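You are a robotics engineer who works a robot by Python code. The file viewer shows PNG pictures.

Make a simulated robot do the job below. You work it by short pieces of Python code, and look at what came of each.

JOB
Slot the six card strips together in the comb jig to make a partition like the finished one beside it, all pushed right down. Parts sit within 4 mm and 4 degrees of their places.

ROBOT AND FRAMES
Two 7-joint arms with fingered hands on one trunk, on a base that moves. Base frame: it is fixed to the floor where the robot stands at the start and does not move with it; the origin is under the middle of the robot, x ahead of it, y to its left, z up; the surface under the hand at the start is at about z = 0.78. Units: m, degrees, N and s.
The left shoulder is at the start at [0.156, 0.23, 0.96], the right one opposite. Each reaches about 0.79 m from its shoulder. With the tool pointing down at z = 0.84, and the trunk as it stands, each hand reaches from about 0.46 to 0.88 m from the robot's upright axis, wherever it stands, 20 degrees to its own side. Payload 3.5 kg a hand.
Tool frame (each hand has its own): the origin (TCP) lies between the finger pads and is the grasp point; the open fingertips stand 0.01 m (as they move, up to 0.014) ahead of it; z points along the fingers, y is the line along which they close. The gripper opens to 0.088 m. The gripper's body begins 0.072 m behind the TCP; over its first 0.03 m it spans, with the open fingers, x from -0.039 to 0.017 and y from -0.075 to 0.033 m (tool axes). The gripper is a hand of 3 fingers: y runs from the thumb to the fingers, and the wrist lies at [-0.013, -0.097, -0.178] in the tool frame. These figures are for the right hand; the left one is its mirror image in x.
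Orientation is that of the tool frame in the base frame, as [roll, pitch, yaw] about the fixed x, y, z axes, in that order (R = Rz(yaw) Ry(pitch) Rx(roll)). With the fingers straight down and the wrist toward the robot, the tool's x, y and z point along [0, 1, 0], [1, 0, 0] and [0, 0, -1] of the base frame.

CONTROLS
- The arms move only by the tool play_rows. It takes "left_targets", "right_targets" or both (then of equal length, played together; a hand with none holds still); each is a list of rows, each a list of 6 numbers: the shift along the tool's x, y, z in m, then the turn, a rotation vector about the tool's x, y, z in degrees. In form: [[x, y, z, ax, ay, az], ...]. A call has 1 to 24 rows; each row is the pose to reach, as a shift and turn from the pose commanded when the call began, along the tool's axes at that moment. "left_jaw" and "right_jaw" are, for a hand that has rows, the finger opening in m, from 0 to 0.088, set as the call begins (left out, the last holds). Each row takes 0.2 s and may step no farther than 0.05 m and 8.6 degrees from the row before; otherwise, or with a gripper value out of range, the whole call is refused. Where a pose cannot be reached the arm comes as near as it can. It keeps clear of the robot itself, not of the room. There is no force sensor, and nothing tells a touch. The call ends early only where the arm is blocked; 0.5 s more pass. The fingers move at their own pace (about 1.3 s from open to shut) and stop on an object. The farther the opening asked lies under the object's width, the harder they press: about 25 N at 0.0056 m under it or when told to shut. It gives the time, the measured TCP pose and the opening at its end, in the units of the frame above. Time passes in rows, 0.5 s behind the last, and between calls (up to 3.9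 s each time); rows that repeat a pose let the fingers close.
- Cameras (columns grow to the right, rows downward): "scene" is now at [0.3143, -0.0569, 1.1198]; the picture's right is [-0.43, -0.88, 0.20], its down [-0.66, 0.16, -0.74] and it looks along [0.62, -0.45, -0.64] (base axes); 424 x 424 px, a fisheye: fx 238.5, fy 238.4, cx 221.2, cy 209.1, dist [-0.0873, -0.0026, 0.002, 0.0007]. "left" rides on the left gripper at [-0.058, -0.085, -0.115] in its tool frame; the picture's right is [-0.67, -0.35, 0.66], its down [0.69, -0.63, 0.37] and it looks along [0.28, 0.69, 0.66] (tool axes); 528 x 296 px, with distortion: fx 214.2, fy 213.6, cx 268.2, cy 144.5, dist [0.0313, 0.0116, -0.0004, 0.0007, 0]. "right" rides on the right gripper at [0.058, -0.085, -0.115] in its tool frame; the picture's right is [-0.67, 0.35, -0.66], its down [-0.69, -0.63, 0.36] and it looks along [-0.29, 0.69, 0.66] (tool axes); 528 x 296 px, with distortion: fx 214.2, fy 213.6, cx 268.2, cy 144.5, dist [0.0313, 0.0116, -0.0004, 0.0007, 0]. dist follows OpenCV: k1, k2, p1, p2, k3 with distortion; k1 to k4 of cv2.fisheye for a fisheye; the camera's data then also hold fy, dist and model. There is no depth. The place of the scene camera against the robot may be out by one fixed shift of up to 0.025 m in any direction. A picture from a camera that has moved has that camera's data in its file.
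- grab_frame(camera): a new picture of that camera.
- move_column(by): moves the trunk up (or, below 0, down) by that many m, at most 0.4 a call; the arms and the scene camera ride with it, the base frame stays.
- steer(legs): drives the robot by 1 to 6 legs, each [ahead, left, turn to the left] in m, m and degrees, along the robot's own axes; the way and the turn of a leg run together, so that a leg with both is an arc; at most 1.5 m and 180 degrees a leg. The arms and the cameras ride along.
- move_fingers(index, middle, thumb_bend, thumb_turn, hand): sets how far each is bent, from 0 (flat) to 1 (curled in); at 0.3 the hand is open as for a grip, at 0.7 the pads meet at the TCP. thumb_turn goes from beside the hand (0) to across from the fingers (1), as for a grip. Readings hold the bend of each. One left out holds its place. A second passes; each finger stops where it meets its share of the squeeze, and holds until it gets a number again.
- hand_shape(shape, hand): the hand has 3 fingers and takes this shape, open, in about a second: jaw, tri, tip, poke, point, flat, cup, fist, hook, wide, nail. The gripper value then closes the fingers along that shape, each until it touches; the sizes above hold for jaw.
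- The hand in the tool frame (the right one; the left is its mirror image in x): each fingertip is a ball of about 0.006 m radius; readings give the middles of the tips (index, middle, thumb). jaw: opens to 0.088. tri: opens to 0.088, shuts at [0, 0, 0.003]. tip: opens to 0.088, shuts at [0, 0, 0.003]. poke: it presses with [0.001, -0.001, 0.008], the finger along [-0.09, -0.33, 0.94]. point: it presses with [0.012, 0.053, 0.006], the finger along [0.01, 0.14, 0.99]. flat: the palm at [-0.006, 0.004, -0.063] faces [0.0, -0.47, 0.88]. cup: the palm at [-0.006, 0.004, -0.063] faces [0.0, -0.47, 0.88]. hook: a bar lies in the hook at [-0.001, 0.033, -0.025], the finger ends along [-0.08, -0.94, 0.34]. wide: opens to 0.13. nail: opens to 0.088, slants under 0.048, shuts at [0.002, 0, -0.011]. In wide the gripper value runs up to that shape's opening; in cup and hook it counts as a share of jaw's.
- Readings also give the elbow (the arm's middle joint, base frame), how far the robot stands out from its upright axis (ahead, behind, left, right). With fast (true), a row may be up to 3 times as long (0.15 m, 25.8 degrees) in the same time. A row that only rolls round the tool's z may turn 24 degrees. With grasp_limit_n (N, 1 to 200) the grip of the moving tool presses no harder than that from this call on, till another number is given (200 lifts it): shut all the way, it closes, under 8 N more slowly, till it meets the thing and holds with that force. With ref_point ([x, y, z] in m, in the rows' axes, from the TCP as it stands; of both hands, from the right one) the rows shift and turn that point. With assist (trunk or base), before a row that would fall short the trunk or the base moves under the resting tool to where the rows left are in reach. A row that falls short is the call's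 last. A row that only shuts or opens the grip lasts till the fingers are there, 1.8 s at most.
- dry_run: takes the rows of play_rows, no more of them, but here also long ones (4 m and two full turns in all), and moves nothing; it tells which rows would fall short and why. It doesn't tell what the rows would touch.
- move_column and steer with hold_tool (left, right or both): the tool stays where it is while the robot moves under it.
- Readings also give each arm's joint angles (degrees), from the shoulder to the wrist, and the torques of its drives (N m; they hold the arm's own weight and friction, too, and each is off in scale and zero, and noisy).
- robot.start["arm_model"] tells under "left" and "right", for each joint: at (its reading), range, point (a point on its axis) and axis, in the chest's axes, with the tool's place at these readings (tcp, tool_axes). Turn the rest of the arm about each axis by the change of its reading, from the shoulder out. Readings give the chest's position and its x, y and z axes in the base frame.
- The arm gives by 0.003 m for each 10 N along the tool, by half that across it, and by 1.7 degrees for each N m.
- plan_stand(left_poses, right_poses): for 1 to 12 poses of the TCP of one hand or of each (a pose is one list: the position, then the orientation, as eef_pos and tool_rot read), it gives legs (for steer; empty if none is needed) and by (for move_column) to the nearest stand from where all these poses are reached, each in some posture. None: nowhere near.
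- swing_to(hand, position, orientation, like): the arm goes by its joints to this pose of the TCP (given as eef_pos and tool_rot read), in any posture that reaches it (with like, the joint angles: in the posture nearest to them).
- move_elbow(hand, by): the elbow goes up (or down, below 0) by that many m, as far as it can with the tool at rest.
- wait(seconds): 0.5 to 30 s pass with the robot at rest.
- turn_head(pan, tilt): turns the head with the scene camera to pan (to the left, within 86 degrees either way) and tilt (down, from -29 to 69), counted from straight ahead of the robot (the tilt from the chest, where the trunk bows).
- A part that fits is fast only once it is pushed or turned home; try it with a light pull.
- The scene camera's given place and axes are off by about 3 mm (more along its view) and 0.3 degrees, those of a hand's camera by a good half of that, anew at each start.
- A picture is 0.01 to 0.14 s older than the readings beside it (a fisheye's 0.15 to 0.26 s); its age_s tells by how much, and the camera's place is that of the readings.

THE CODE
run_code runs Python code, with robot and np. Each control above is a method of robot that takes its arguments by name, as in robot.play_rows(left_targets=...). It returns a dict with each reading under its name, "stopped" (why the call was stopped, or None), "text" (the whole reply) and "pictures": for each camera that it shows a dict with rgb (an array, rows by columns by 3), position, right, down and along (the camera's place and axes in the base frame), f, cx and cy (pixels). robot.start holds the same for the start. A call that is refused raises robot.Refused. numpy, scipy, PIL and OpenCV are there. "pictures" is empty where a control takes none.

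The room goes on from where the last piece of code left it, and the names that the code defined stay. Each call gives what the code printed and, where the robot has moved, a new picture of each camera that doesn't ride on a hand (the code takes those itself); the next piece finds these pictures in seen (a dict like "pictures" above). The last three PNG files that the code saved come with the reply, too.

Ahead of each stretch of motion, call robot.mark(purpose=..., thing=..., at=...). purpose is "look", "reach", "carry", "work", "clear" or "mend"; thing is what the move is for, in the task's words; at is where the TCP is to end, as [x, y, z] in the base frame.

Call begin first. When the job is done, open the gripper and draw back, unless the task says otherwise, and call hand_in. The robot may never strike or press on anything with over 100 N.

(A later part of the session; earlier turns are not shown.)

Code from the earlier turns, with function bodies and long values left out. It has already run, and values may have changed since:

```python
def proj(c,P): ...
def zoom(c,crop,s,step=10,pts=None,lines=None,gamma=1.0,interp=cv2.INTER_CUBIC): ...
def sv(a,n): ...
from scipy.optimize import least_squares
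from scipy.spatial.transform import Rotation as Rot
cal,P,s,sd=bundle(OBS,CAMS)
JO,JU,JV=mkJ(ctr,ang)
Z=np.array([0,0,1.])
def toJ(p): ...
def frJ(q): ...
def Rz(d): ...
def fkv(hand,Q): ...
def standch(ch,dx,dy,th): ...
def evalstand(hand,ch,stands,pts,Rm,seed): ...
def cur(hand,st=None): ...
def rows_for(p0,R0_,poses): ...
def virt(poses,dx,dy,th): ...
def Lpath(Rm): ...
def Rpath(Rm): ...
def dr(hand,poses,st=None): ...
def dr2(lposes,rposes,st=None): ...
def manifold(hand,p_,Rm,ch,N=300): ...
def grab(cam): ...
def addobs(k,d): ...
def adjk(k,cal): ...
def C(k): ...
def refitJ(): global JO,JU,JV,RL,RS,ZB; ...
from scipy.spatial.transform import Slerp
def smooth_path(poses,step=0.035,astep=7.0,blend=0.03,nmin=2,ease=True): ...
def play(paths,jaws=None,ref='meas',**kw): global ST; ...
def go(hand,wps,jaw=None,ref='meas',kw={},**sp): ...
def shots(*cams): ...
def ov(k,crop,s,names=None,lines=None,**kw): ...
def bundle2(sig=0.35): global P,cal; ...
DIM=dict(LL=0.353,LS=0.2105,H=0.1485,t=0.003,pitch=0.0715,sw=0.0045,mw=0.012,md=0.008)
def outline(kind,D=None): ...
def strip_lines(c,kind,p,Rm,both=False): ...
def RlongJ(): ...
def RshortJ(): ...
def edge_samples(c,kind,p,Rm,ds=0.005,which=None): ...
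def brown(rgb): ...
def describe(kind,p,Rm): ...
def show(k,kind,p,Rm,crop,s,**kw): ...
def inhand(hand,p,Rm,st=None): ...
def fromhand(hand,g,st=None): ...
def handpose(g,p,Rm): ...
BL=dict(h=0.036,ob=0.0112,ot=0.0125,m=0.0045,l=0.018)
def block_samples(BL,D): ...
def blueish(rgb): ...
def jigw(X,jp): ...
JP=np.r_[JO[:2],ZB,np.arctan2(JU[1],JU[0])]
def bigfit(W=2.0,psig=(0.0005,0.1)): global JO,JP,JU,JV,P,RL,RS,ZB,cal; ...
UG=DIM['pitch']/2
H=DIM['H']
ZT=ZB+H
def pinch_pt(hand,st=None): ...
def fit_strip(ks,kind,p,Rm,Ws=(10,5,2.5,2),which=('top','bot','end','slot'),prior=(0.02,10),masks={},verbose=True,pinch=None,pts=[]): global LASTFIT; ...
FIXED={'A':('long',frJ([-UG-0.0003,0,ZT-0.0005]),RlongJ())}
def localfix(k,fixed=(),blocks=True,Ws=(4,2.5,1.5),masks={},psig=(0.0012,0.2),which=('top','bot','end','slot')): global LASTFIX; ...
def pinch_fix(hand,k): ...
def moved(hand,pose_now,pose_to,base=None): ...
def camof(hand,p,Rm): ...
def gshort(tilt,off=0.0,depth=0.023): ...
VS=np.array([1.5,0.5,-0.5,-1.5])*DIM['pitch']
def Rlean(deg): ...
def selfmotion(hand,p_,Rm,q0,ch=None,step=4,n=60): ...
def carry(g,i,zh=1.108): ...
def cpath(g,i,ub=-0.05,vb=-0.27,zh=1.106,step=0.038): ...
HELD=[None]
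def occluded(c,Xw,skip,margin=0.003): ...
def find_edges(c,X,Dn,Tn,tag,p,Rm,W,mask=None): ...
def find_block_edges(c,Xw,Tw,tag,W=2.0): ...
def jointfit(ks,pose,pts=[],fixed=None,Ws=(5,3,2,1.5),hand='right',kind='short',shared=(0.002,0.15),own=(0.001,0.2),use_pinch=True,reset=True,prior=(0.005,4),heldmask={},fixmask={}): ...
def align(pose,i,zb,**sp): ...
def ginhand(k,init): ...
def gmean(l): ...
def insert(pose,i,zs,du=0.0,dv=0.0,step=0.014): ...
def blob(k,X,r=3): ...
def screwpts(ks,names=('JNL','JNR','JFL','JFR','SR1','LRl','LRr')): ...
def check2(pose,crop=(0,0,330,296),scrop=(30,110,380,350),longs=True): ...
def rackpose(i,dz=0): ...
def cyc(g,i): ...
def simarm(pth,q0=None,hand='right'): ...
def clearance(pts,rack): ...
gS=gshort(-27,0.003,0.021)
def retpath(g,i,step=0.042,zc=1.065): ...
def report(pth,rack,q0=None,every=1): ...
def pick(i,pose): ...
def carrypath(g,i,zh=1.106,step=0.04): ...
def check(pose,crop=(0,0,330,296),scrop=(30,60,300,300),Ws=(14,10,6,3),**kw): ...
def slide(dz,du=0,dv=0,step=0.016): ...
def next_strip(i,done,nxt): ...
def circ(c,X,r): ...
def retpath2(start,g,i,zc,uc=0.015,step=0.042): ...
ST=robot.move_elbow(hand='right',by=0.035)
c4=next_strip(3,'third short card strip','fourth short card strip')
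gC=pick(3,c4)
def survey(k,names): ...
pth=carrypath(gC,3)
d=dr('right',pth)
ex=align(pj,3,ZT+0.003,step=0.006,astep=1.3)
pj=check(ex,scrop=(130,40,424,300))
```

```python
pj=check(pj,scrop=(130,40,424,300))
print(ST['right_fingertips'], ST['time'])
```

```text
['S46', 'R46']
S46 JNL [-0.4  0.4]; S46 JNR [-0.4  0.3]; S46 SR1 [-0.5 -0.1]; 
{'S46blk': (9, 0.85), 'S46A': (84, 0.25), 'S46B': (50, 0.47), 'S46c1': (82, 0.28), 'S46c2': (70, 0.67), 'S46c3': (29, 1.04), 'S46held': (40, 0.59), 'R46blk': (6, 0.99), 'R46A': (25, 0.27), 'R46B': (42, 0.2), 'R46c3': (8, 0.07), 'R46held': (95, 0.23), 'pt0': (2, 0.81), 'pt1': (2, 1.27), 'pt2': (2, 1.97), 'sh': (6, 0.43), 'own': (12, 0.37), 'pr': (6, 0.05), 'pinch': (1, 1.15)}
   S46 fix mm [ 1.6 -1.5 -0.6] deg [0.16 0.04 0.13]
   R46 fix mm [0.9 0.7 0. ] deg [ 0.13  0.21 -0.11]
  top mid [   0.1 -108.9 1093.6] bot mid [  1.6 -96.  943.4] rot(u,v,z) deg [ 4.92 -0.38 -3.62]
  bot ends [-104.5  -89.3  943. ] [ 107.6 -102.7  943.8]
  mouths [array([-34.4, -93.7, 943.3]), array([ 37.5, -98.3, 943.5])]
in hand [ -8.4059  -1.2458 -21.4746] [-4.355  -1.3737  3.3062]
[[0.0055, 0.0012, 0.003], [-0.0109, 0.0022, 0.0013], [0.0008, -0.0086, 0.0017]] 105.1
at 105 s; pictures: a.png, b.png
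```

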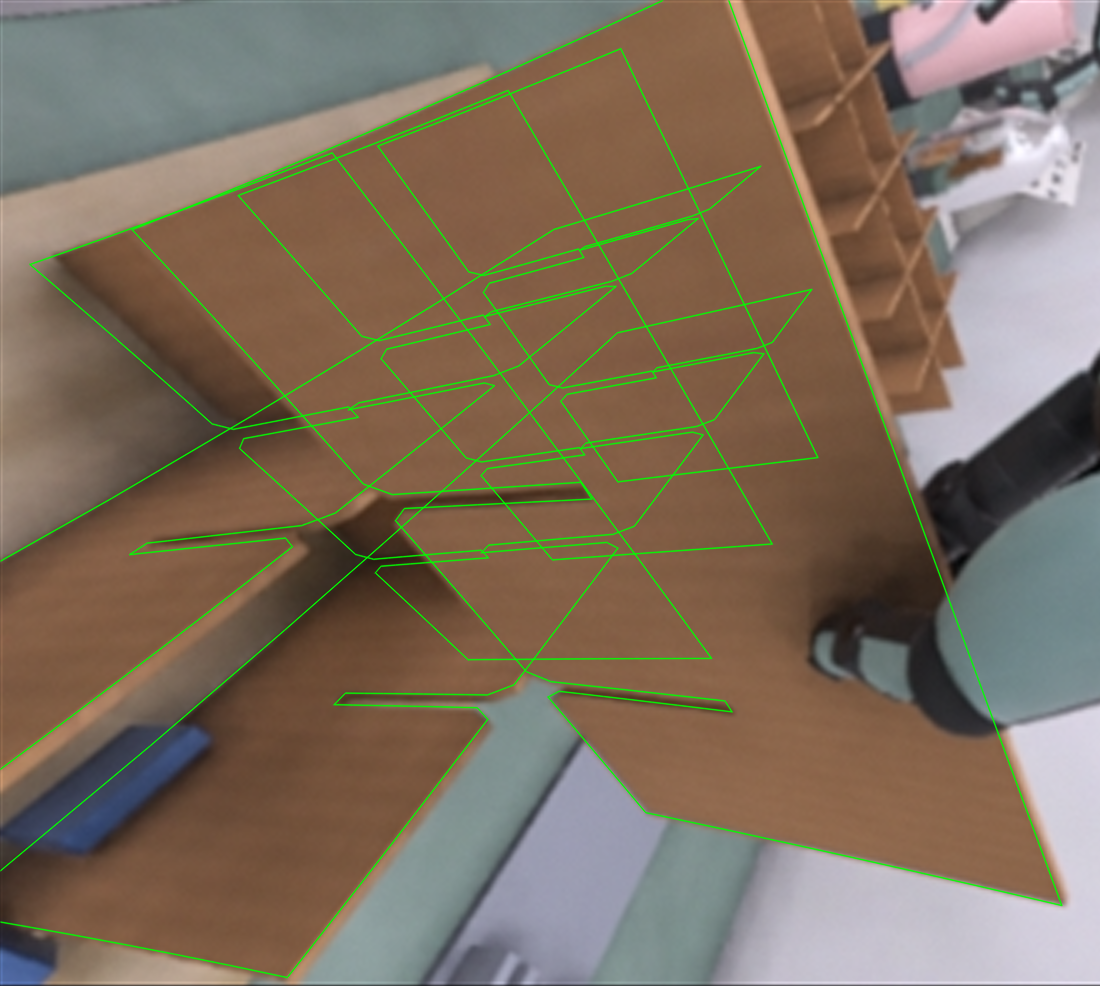

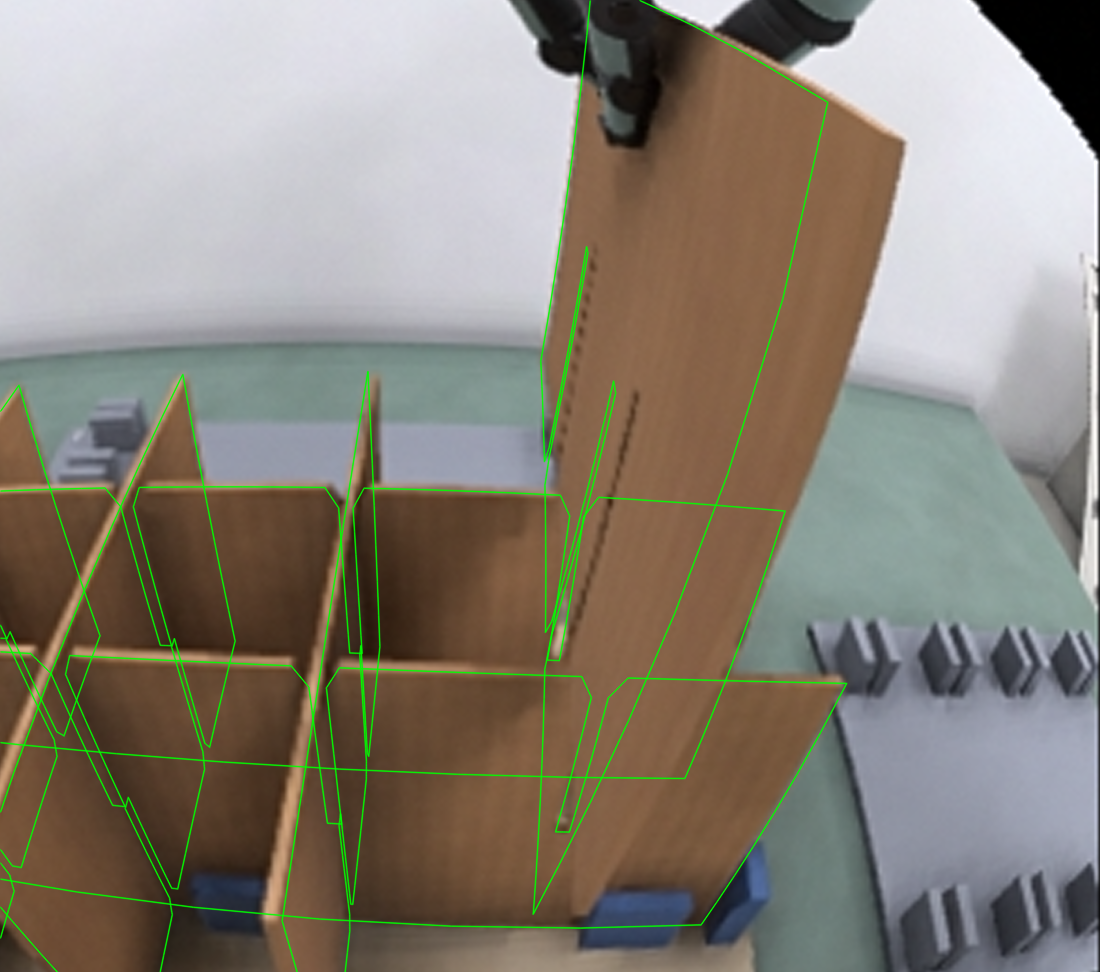

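```python
def blendpose(a,b,f):
    return a[0]+(b[0]-a[0])*f, Slerp([0,1],Rot.from_matrix([a[1],b[1]]))([f]).as_matrix()[0]
cu=cur('right')
tg=moved('right',pj,(frJ([-0.0008,VS[3],0.874+H]),RshortJ()))
w1=blendpose(cu,tg,0.3); w1=(frJ([toJ(tg[0])[0],toJ(w1[0])[1],cu[0][2]-0.010]),w1[1])
pth=smooth_path([cu,w1],step=0.005,astep=1.2,ease=False,nmin=1)+smooth_path([w1,tg],step=0.012,astep=1.3)
for p_,R_ in pth:
    s_=fromhand_=None
    Rr=R_@cu[1].T; pp_=p_+Rr@(pj[0]-cu[0]); RR=Rr@pj[1]
    print(np.round(toJ(p_)*1000,1),[np.round(toJ(pp_+RR@[s*UG,0,-H])*1000,1) for s in (-1,1)])
d=dr('right',pth); print(d)
if d=='OK':
    play({'right':pth}); print(ST['right_fingertips'],ST['right_joint torques'])
    pj=check2((frJ([0,VS[3],0.874+H]),RshortJ()),scrop=(130,60,424,340))
    g_=inhand('right',*pj); print('in hand',g_[0]*1000,np.degrees(Rot.from_matrix(g_[1]@gS[1].T).as_rotvec()))
```

```text
[   1.7 -105.3 1067.6] [array([-34.9, -95.1, 939.8]), array([ 36.9, -99.2, 940.1])]
[   1.3 -105.4 1064.2] [array([-35.5, -96.6, 936.5]), array([  36.4, -100.2,  936.7])]
[   0.9 -105.4 1060.9] [array([-36.1, -98. , 933.1]), array([  35.8, -101.2,  933.3])]
[   0.9 -105.5 1055.2] [array([-36.2, -98.9, 927.4]), array([  35.8, -101.8,  927.6])]
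[   0.9 -105.6 1044.8] [array([ -36.3, -100.7,  917. ]), array([  35.6, -103. ,  917.2])]
[   0.9 -105.7 1034.5] [array([ -36.4, -102.4,  906.6]), array([  35.5, -104.2,  906.7])]
[   0.9 -105.8 1024.1] [array([ -36.6, -104.2,  896.2]), array([  35.4, -105.4,  896.3])]
[   0.9 -106.  1013.7] [array([ -36.7, -105.9,  885.9]), array([  35.3, -106.6,  885.9])]
[   0.9 -106.  1005.4] [array([ -36.8, -107.3,  877.6]), array([  35.2, -107.5,  877.6])]
[   0.9 -106.1 1001.8] [array([ -36.8, -108. ,  874. ]), array([  35.2, -108. ,  874. ])]
OK
right J [ 0.0004 -0.1064  1.0012] err mm [-0.5 -0.3 -0.6] deg [ 0.07  0.2  -0.19] w 0.0001 q [113.9, 60.8, -39.0, 114.0, 127.2, -92.8, 11.8]
t 107.5 stopped None chest [0.1694, -0.017, 0.9459]
[[0.0055, 0.0012, 0.003], [-0.0107, 0.0006, 0.0009], [0.0008, -0.0086, 0.0017]] [10.26, 3.58, 4.99, -1.42, -0.15, 0.31, -0.03]
['S47', 'R47']
S47 JNL [-0.6  0.3]; S47 JNR [-0.7  0.4]; S47 SR1 [-0.7 -0.1]; 
{'S47blk': (3, 0.47), 'S47held': (55, 0.24), 'R47blk': (5, 0.07), 'R47held': (92, 0.27), 'pt0': (2, 0.22), 'pt1': (2, 0.4), 'pt2': (2, 0.36), 'sh': (6, 0.17), 'own': (12, 0.1), 'pr': (6, 0.05), 'pinch': (1, 0.48)}
   S47 fix mm [0.2 0.8 0.3] deg [-0.06 -0.02 -0.12]
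   R47 fix mm [0.4 0.7 0.4] deg [0.01 0.01 0.14]
  top mid [  -2.4 -108.7 1025.9] bot mid [  -1.1 -109.3  875.1] rot(u,v,z) deg [-0.22 -0.5  -0.24]
  bot ends [-107.3 -108.9  874.2] [ 105.1 -109.8  876. ]
  mouths [array([ -37.1, -109.2,  874.8]), array([  34.9, -109.5,  875.4])]
A  top mid [-36.    0.5 937.3] bot mid [-36.3   1.1 786.5] rot(u,v,z) deg [0.24 0.13 0.03]
  bot ends [ -36.2 -177.1  785.8] [-36.4 179.3 787.2]
B  top mid [ 35.4  -0.3 935.3] bot mid [ 36.   -0.7 784.5] rot(u,v,z) deg [-0.17 -0.23 -0.25]
  bot ends [  35.2 -179.   785. ] [ 36.8 177.5 784. ]
in hand [ -8.0668  -1.573  -23.5397] [-4.0704 -2.0561  3.1709]
at 107 s; pictures: scene, a.png, b.png
```

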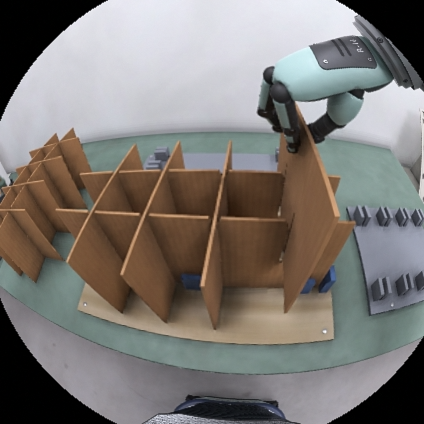

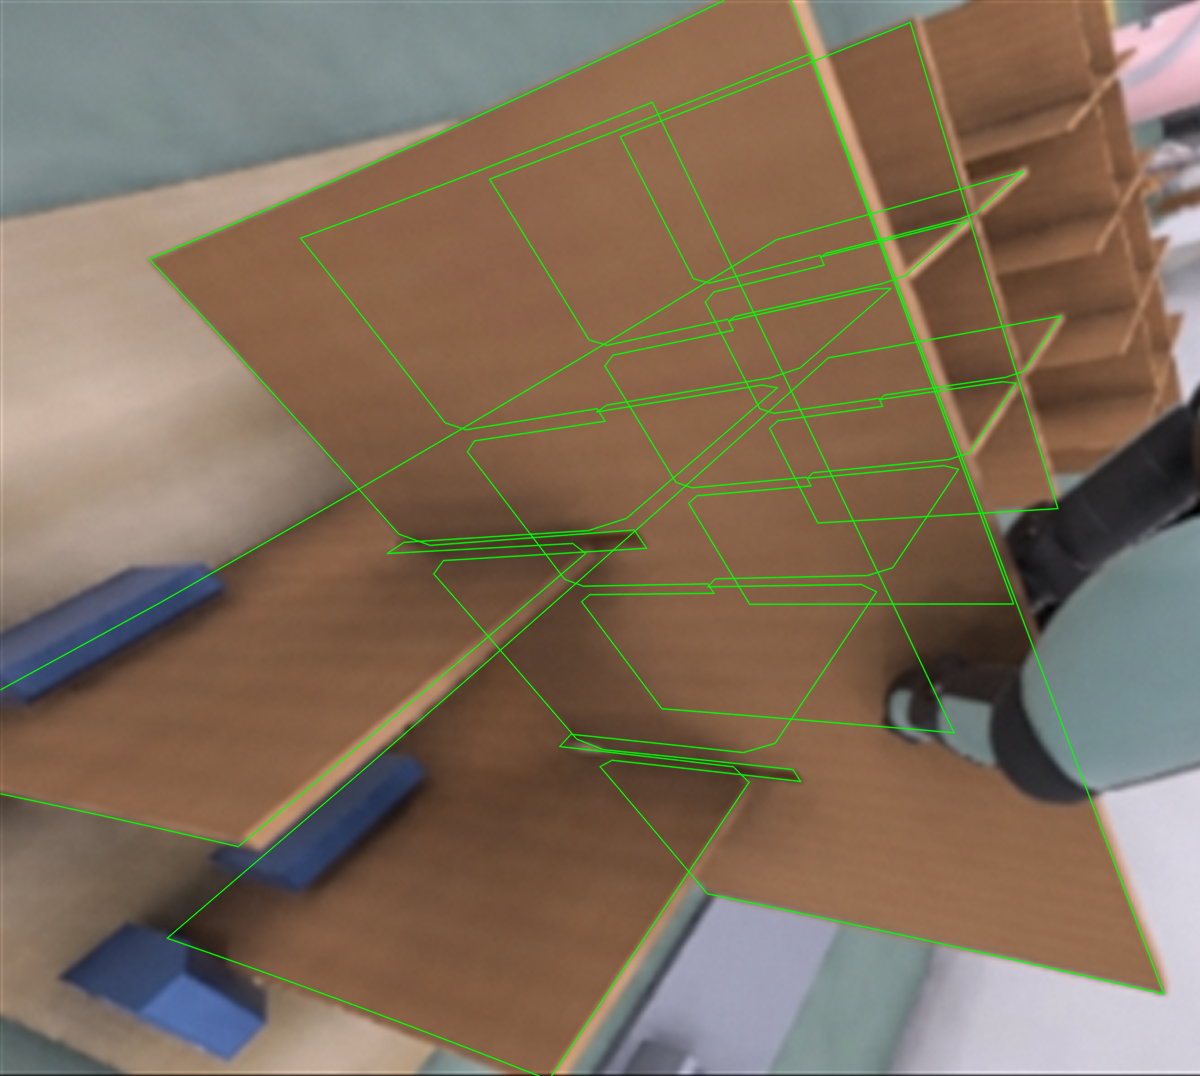

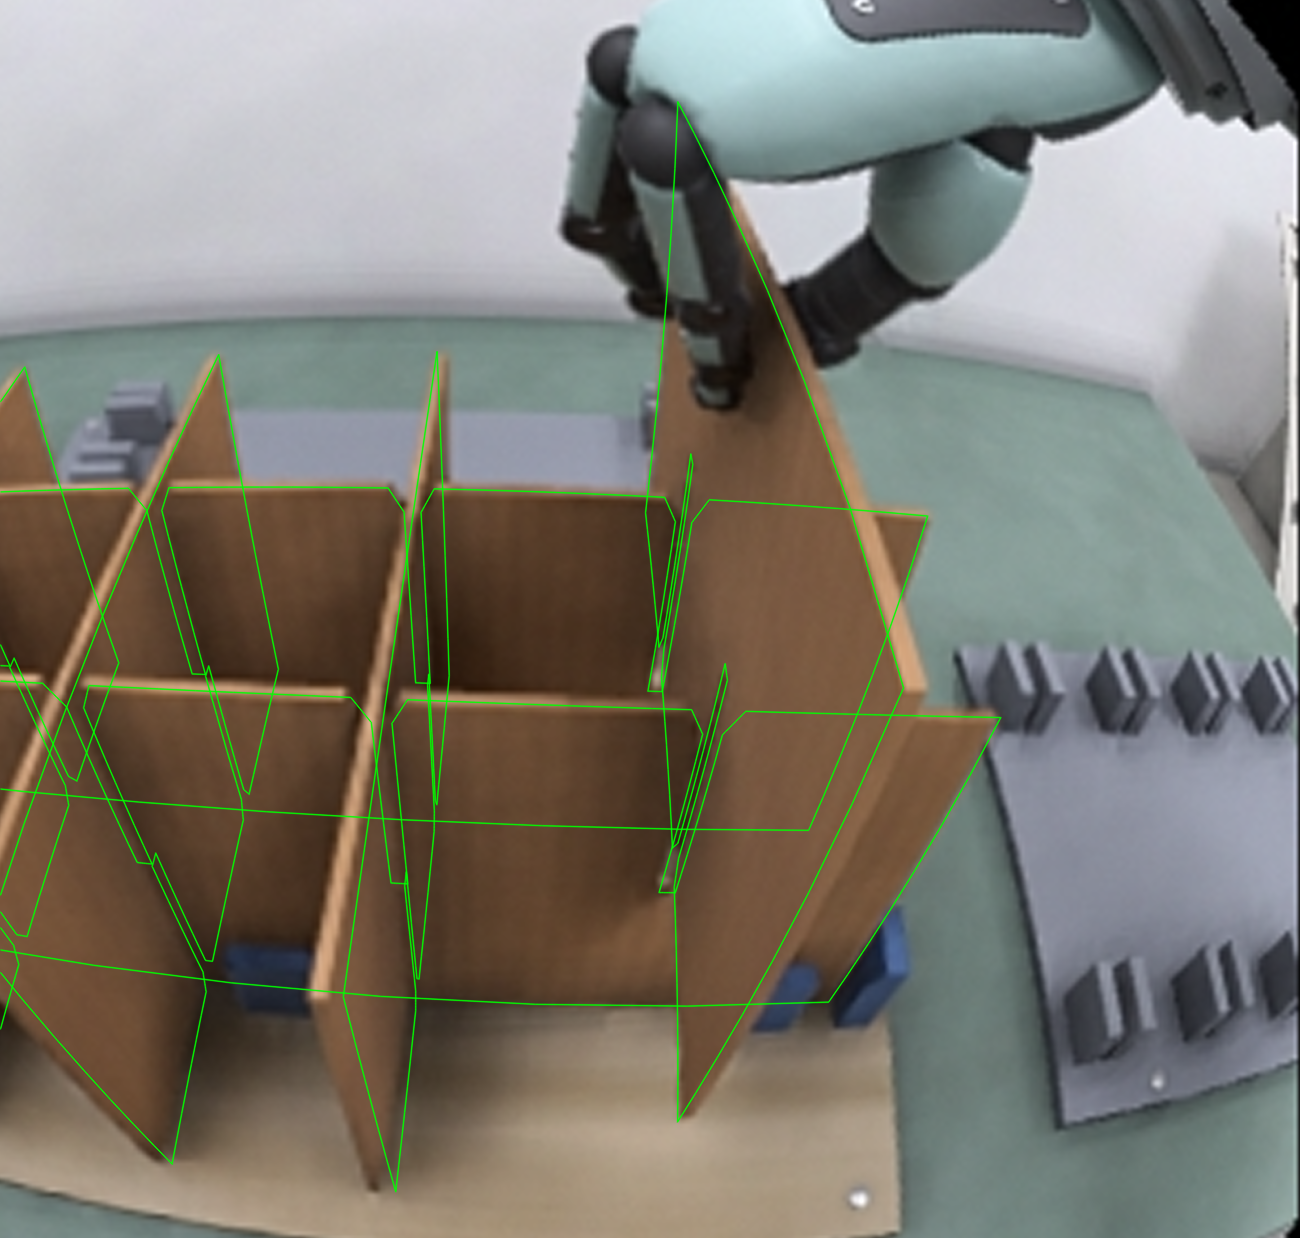

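```python
robot.mark(purpose='work',thing='fourth short card strip',at=[float(x) for x in cur('right')[0]+[0,0,-0.089]])
p0_,R0_=cur('right')
slide(-0.030,du=0.001,dv=0.0008,step=0.010)
ex=(pj[0]+(cur('right')[0]-p0_),pj[1])
pj=check2(ex,scrop=(130,60,424,340))
g_=inhand('right',*pj); print('in hand',g_[0]*1000,np.degrees(Rot.from_matrix(g_[1]@gS[1].T).as_rotvec()))
```

```text
right J [ 0.0032 -0.1048  0.9712] err mm [ 1.8  0.8 -0. ] deg [-0.  0.  0.] w 0.0001 q [109.3, 60.8, -39.1, 117.5, 122.6, -90.0, 11.5]
t 108.9 stopped None chest [0.1694, -0.0171, 0.9459]
[[0.005, 0.0015, 0.003], [-0.0096, 0.0016, 0.0008], [0.0004, -0.0082, 0.0021]] [10.38, 3.24, 4.79, -1.3, -0.13, 0.32, -0.05] elbow [-0.0984 -0.4583  0.9954]
['S48', 'R48']
S48 JNL [-0.5  0.2]; S48 JNR [-0.7  0.3]; S48 SR1 [-0.6 -0. ]; 
{'S48blk': (5, 0.06), 'S48held': (49, 0.23), 'R48blk': (3, 0.18), 'R48held': (86, 0.29), 'pt0': (2, 0.44), 'pt1': (2, 0.38), 'pt2': (2, 0.31), 'sh': (6, 0.38), 'own': (12, 0.54), 'pr': (6, 0.11), 'pinch': (1, 0.89)}
   S48 fix mm [0.4 1.4 0.2] deg [-0.15  0.06 -0.08]
   R48 fix mm [-0.1 -0.1  1.6] deg [ 0.41 -0.02 -0.09]
  top mid [  -0.3 -108.3  995.9] bot mid [  -0.4 -109.2  845.1] rot(u,v,z) deg [-0.33  0.06  0.39]
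  bot ends [-106.7 -109.9  845.3] [ 105.8 -108.4  845. ]
  mouths [array([ -36.4, -109.4,  845.2]), array([  35.6, -108.9,  845.1])]
A  top mid [-36.5  -0.2 937.3] bot mid [-36.4  -0.5 786.5] rot(u,v,z) deg [-0.1  -0.03 -0.12]
  bot ends [ -36.8 -178.7  786.8] [-36.1 177.7 786.2]
B  top mid [ 35.8  -0.3 934.6] bot mid [ 36.   -0.7 783.9] rot(u,v,z) deg [-0.15 -0.09 -0.13]
  bot ends [  35.6 -178.9  784.4] [ 36.4 177.5 783.4]
in hand [ -7.4072  -2.6719 -23.938 ] [-4.2565 -1.457   2.6033]
at 109 s; pictures: scene, a.png, b.png
```

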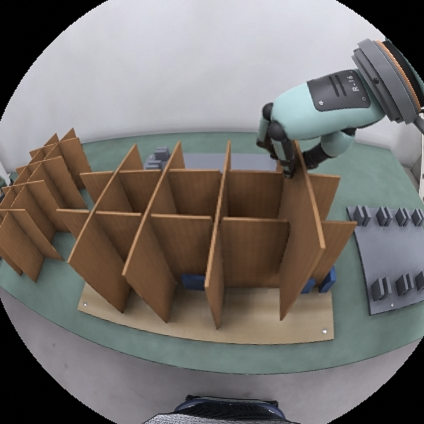

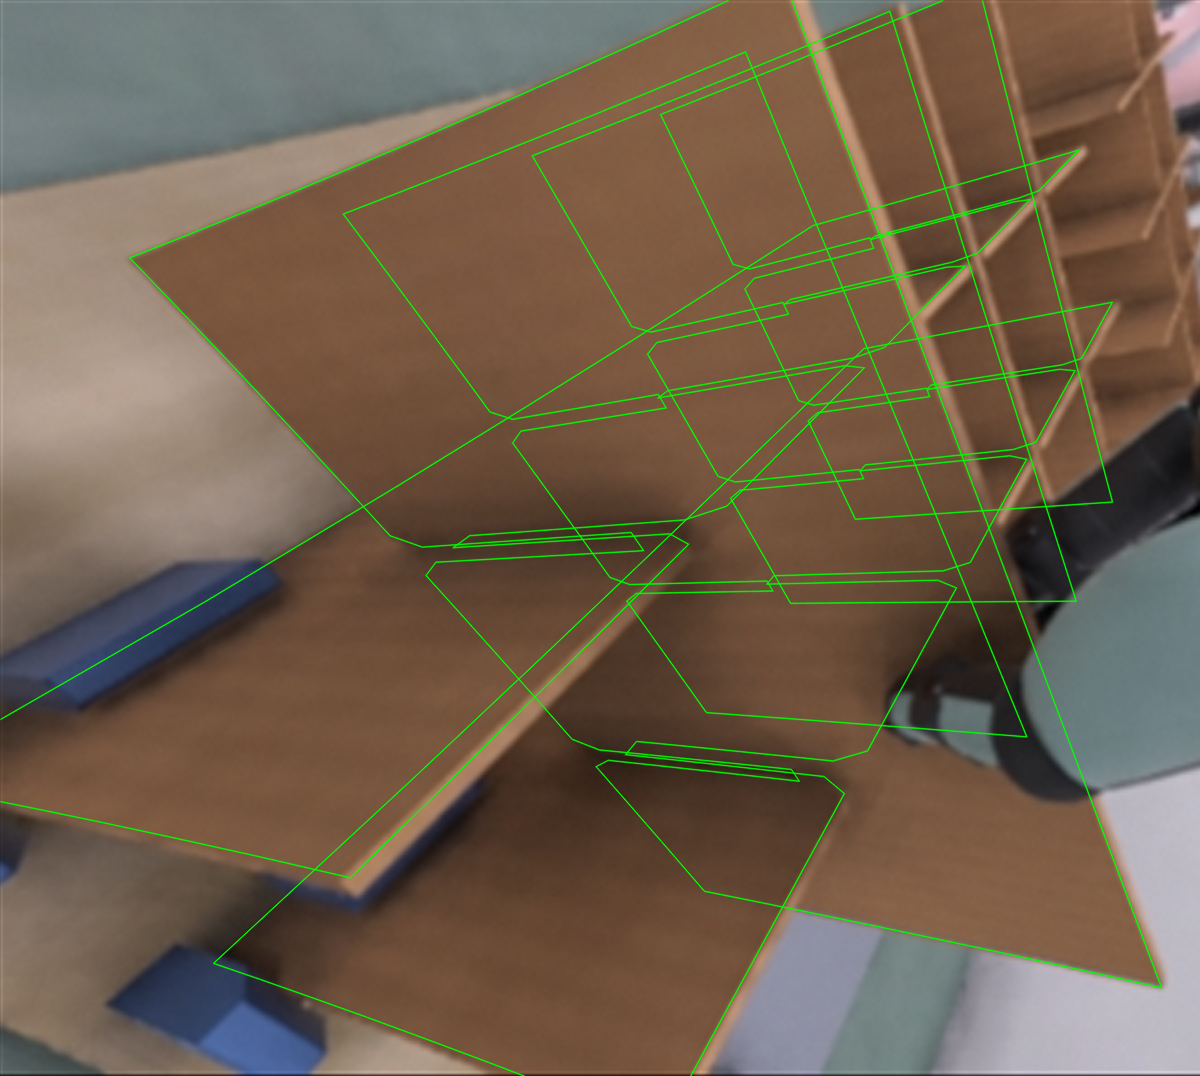

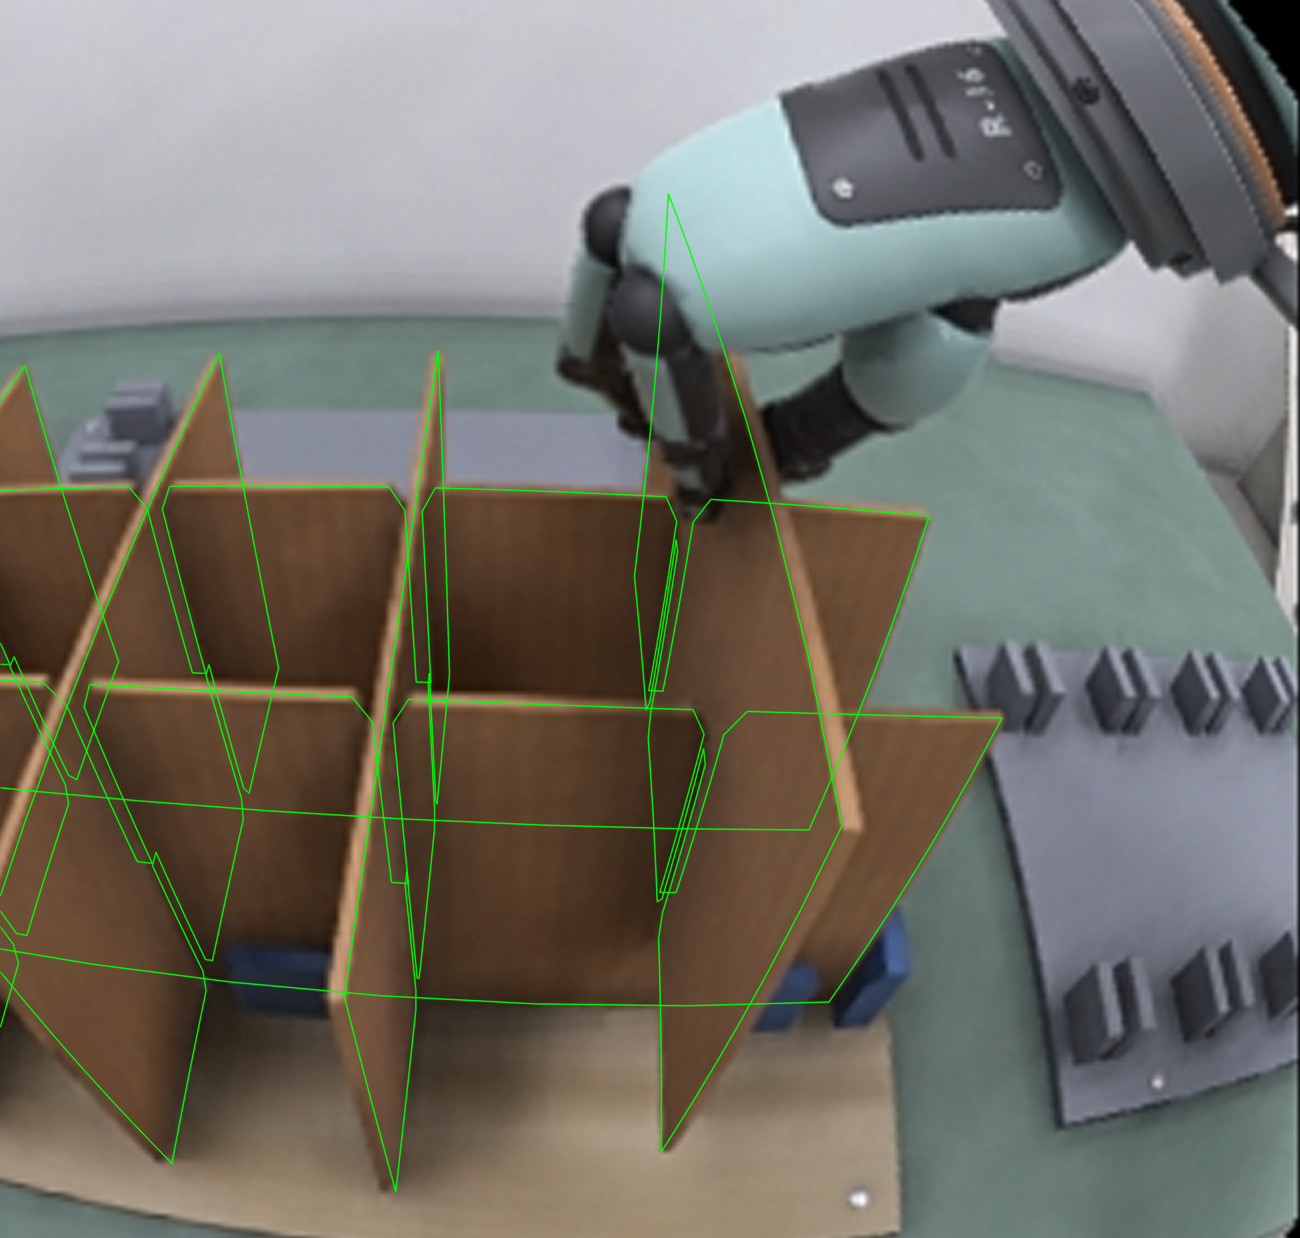

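```python
zb=toJ(pj[0])[2]-H
slide(-(zb-0.7868)-0.0025,du=-0.0008,dv=-0.0003,step=0.014)
pj=check2((frJ([0,VS[3],0.9378]),RshortJ()),scrop=(30,110,400,350))
g_=inhand('right',*pj); print('in hand',g_[0]*1000,np.degrees(Rot.from_matrix(g_[1]@gS[1].T).as_rotvec()))
```

```text
right J [ 0.0013 -0.1068  0.9132] err mm [-1.1 -1.6  2.8] deg [ 0.01 -0.2  -0.2 ] w 0.0001 q [99.7, 60.4, -38.8, 123.9, 113.3, -85.9, 10.9]
t 110.4 stopped None chest [0.1668, -0.0169, 0.9455]
[[0.005, 0.0015, 0.003], [-0.0096, 0.0016, 0.0008], [0.0004, -0.0082, 0.0021]] [7.72, 2.69, 1.52, -0.01, 0.83, -0.18, 0.04] elbow [-0.1028 -0.4685  0.9574]
['S49', 'R49']
S49 JNL [-0.7  0.3]; S49 JNR [-0.6  0.7]; S49 SR1 [-0.4  0.4]; 
{'S49blk': (6, 0.24), 'S49held': (52, 0.25), 'R49blk': (5, 0.18), 'R49held': (68, 0.24), 'pt0': (2, 0.39), 'pt1': (2, 0.48), 'pt2': (2, 0.08), 'sh': (6, 0.17), 'own': (12, 0.29), 'pr': (6, 0.25), 'pinch': (1, 0.71)}
   S49 fix mm [ 0.5  1.  -0.2] deg [-0.09 -0.02 -0.04]
   R49 fix mm [0.4 0.6 0.5] deg [0.07 0.01 0.11]
  top mid [  -1.6 -108.6  938.3] bot mid [  -1.7 -108.8  787.5] rot(u,v,z) deg [-0.04  0.05  0.13]
  bot ends [-107.9 -109.   787.6] [ 104.6 -108.5  787.4]
  mouths [array([ -37.7, -108.8,  787.5]), array([  34.3, -108.7,  787.5])]
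A  top mid [-36.9  -0.3 937.9] bot mid [-37.   -0.5 787.1] rot(u,v,z) deg [-0.07  0.03 -0.1 ]
  bot ends [ -37.3 -178.7  787.3] [-36.7 177.7 786.9]
B  top mid [ 35.3  -0.2 935.4] bot mid [ 35.   -0.5 784.6] rot(u,v,z) deg [-0.1   0.1  -0.04]
  bot ends [  34.9 -178.7  784.9] [ 35.1 177.7 784.3]
in hand [ -8.242   -1.1005 -23.8957] [-4.4798 -1.2776  2.7982]
at 110 s; pictures: scene, a.png, b.png
```

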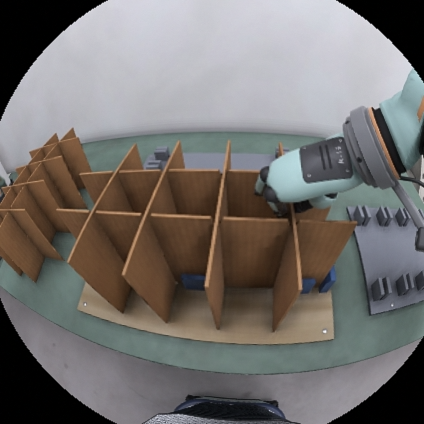

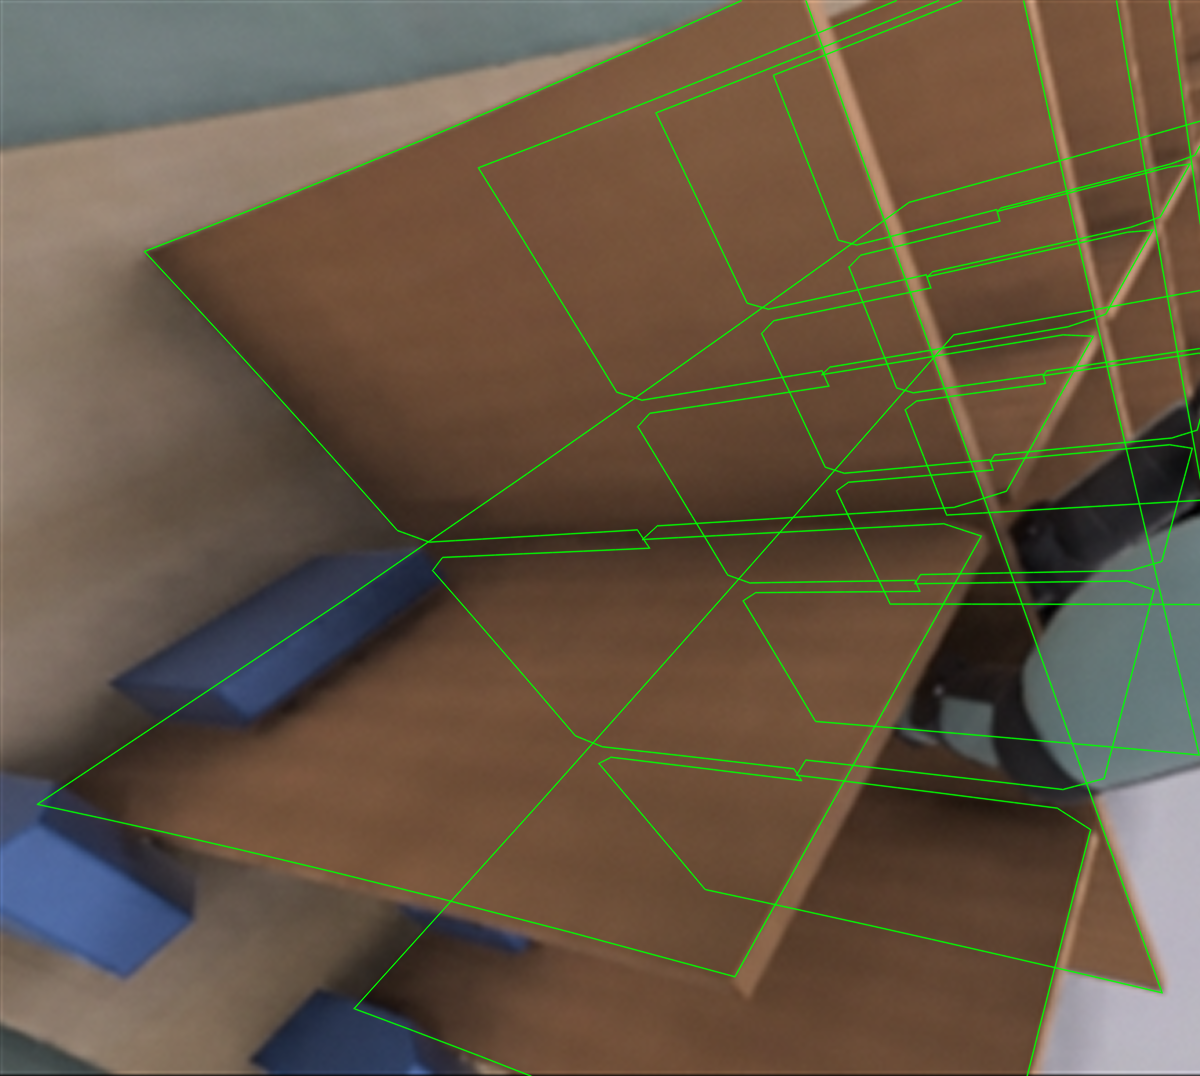

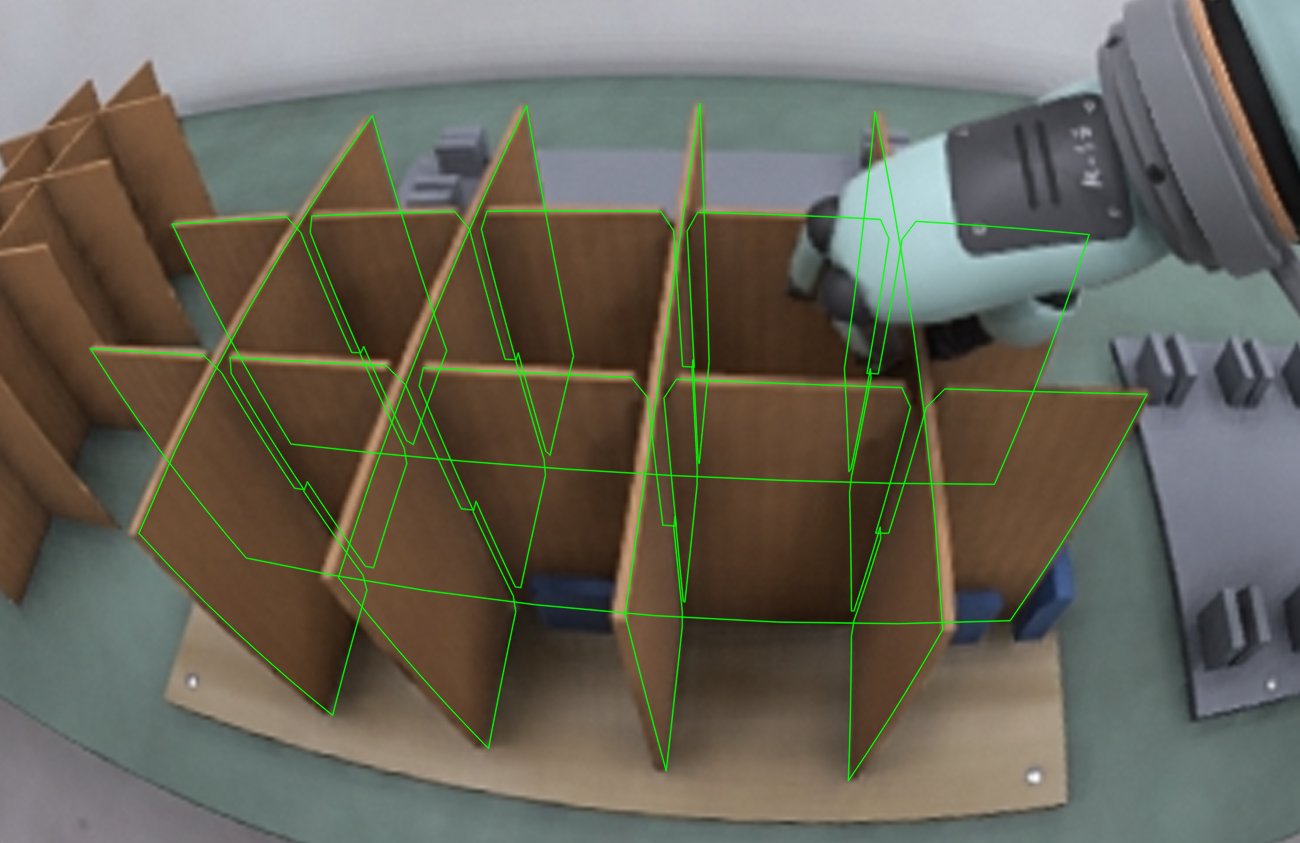

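```python
FIXED['c4']=('short',frJ([0,VS[3],ZT-0.001]),RshortJ())
park=frJ([-0.005,-0.27,1.06])
robot.mark(purpose='clear',thing='fourth short card strip',at=[float(x) for x in park])
play({'right':[cur('right')]},{'right':0.03})
p_,R_=cur('right'); a=p_.copy(); a[2]=1.035
pth=smooth_path([(p_,R_),(a-JU*0.004,R_),(frJ([-0.004,-0.19,1.06]),R_),(park,R_)],step=0.042,blend=0.04)
d=dr('right',pth); print(len(pth),d)
if d=='OK':
    play({'right':pth})
    ks=shots('scene','right','left'); print(ks)
    sur=survey(ks[0],['A','B','c1','c2','c3','c4'])
    sv(zoom(C(ks[0]),(0,110,380,350),3.4,step=0),'a.png')
    sv(zoom(C(ks[1]),(0,0,528,296),2.4,step=0),'b.png')
    sv(zoom(C(ks[2]),(0,0,528,296),2.4,step=0),'c.png')
```

```text
right J [ 0.002  -0.1056  0.9111] err mm [ 0.7  1.2 -2.1] deg [-0.1   0.2   0.06] w 0.0318 q [99.5, 60.4, -38.9, 124.0, 113.2, -85.9, 10.9]
t 111.9 stopped None chest [0.1674, -0.0176, 0.9463]
9 OK
right J [-0.0057 -0.2712  1.06  ] err mm [-0.7 -1.2  0. ] deg [-0.17 -0.21  0.41] w 0.0318 q [107.2, 84.7, -27.2, 105.2, 154.9, -104.5, -6.8]
t 114.3 stopped None chest [0.1672, -0.0179, 0.9464]
['S50', 'R50', 'L50']
['S50', 'R50', 'L50']
S50 JNL [-0.2 -0.1]; S50 JNR [-0.6  0.3]; S50 SR1 [-0.6 -0. ]; 
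S50 fix [-0.1  0.1  0.3] [0. 0. 0.]
A  top mid [-36.7  -0.4 937.9] bot mid [-36.6  -0.6 787.2] rot(u,v,z) deg [-0.08 -0.07 -0.19]
  bot ends [ -37.2 -178.8  787.4] [-36.  177.6 786.9]
B  top mid [ 35.2  -0.6 935.2] bot mid [ 36.1  -0.6 784.4] rot(u,v,z) deg [-0.01 -0.34 -0.06]
  bot ends [  35.9 -178.8  784.4] [ 36.2 177.6 784.4]
c1  top mid [  1.5 110.3 933.5] bot mid [  0.1 108.4 782.7] rot(u,v,z) deg [-0.73  0.53 -1.15]
  bot ends [-106.1  110.5  783.7] [106.3 106.3 781.7]
c2  top mid [ -2.   34.9 938.8] bot mid [ -3.2  32.6 788. ] rot(u,v,z) deg [-0.88  0.45 -0.18]
  bot ends [-109.4   32.9  788.8] [103.1  32.3 787.2]
c3  top mid [ -0.9 -37.  938.4] bot mid [ -0.9 -35.8 787.6] rot(u,v,z) deg [ 0.46  0.01 -0.26]
  bot ends [-107.2  -35.3  787.7] [105.3 -36.3 787.6]
c4  top mid [  -0.8 -109.5  937.3] bot mid [  -1.1 -109.1  786.5] rot(u,v,z) deg [0.18 0.11 0.16]
  bot ends [-107.3 -109.4  786.7] [ 105.2 -108.8  786.3]
at 114 s; pictures: scene, a.png, b.png, c.png
```

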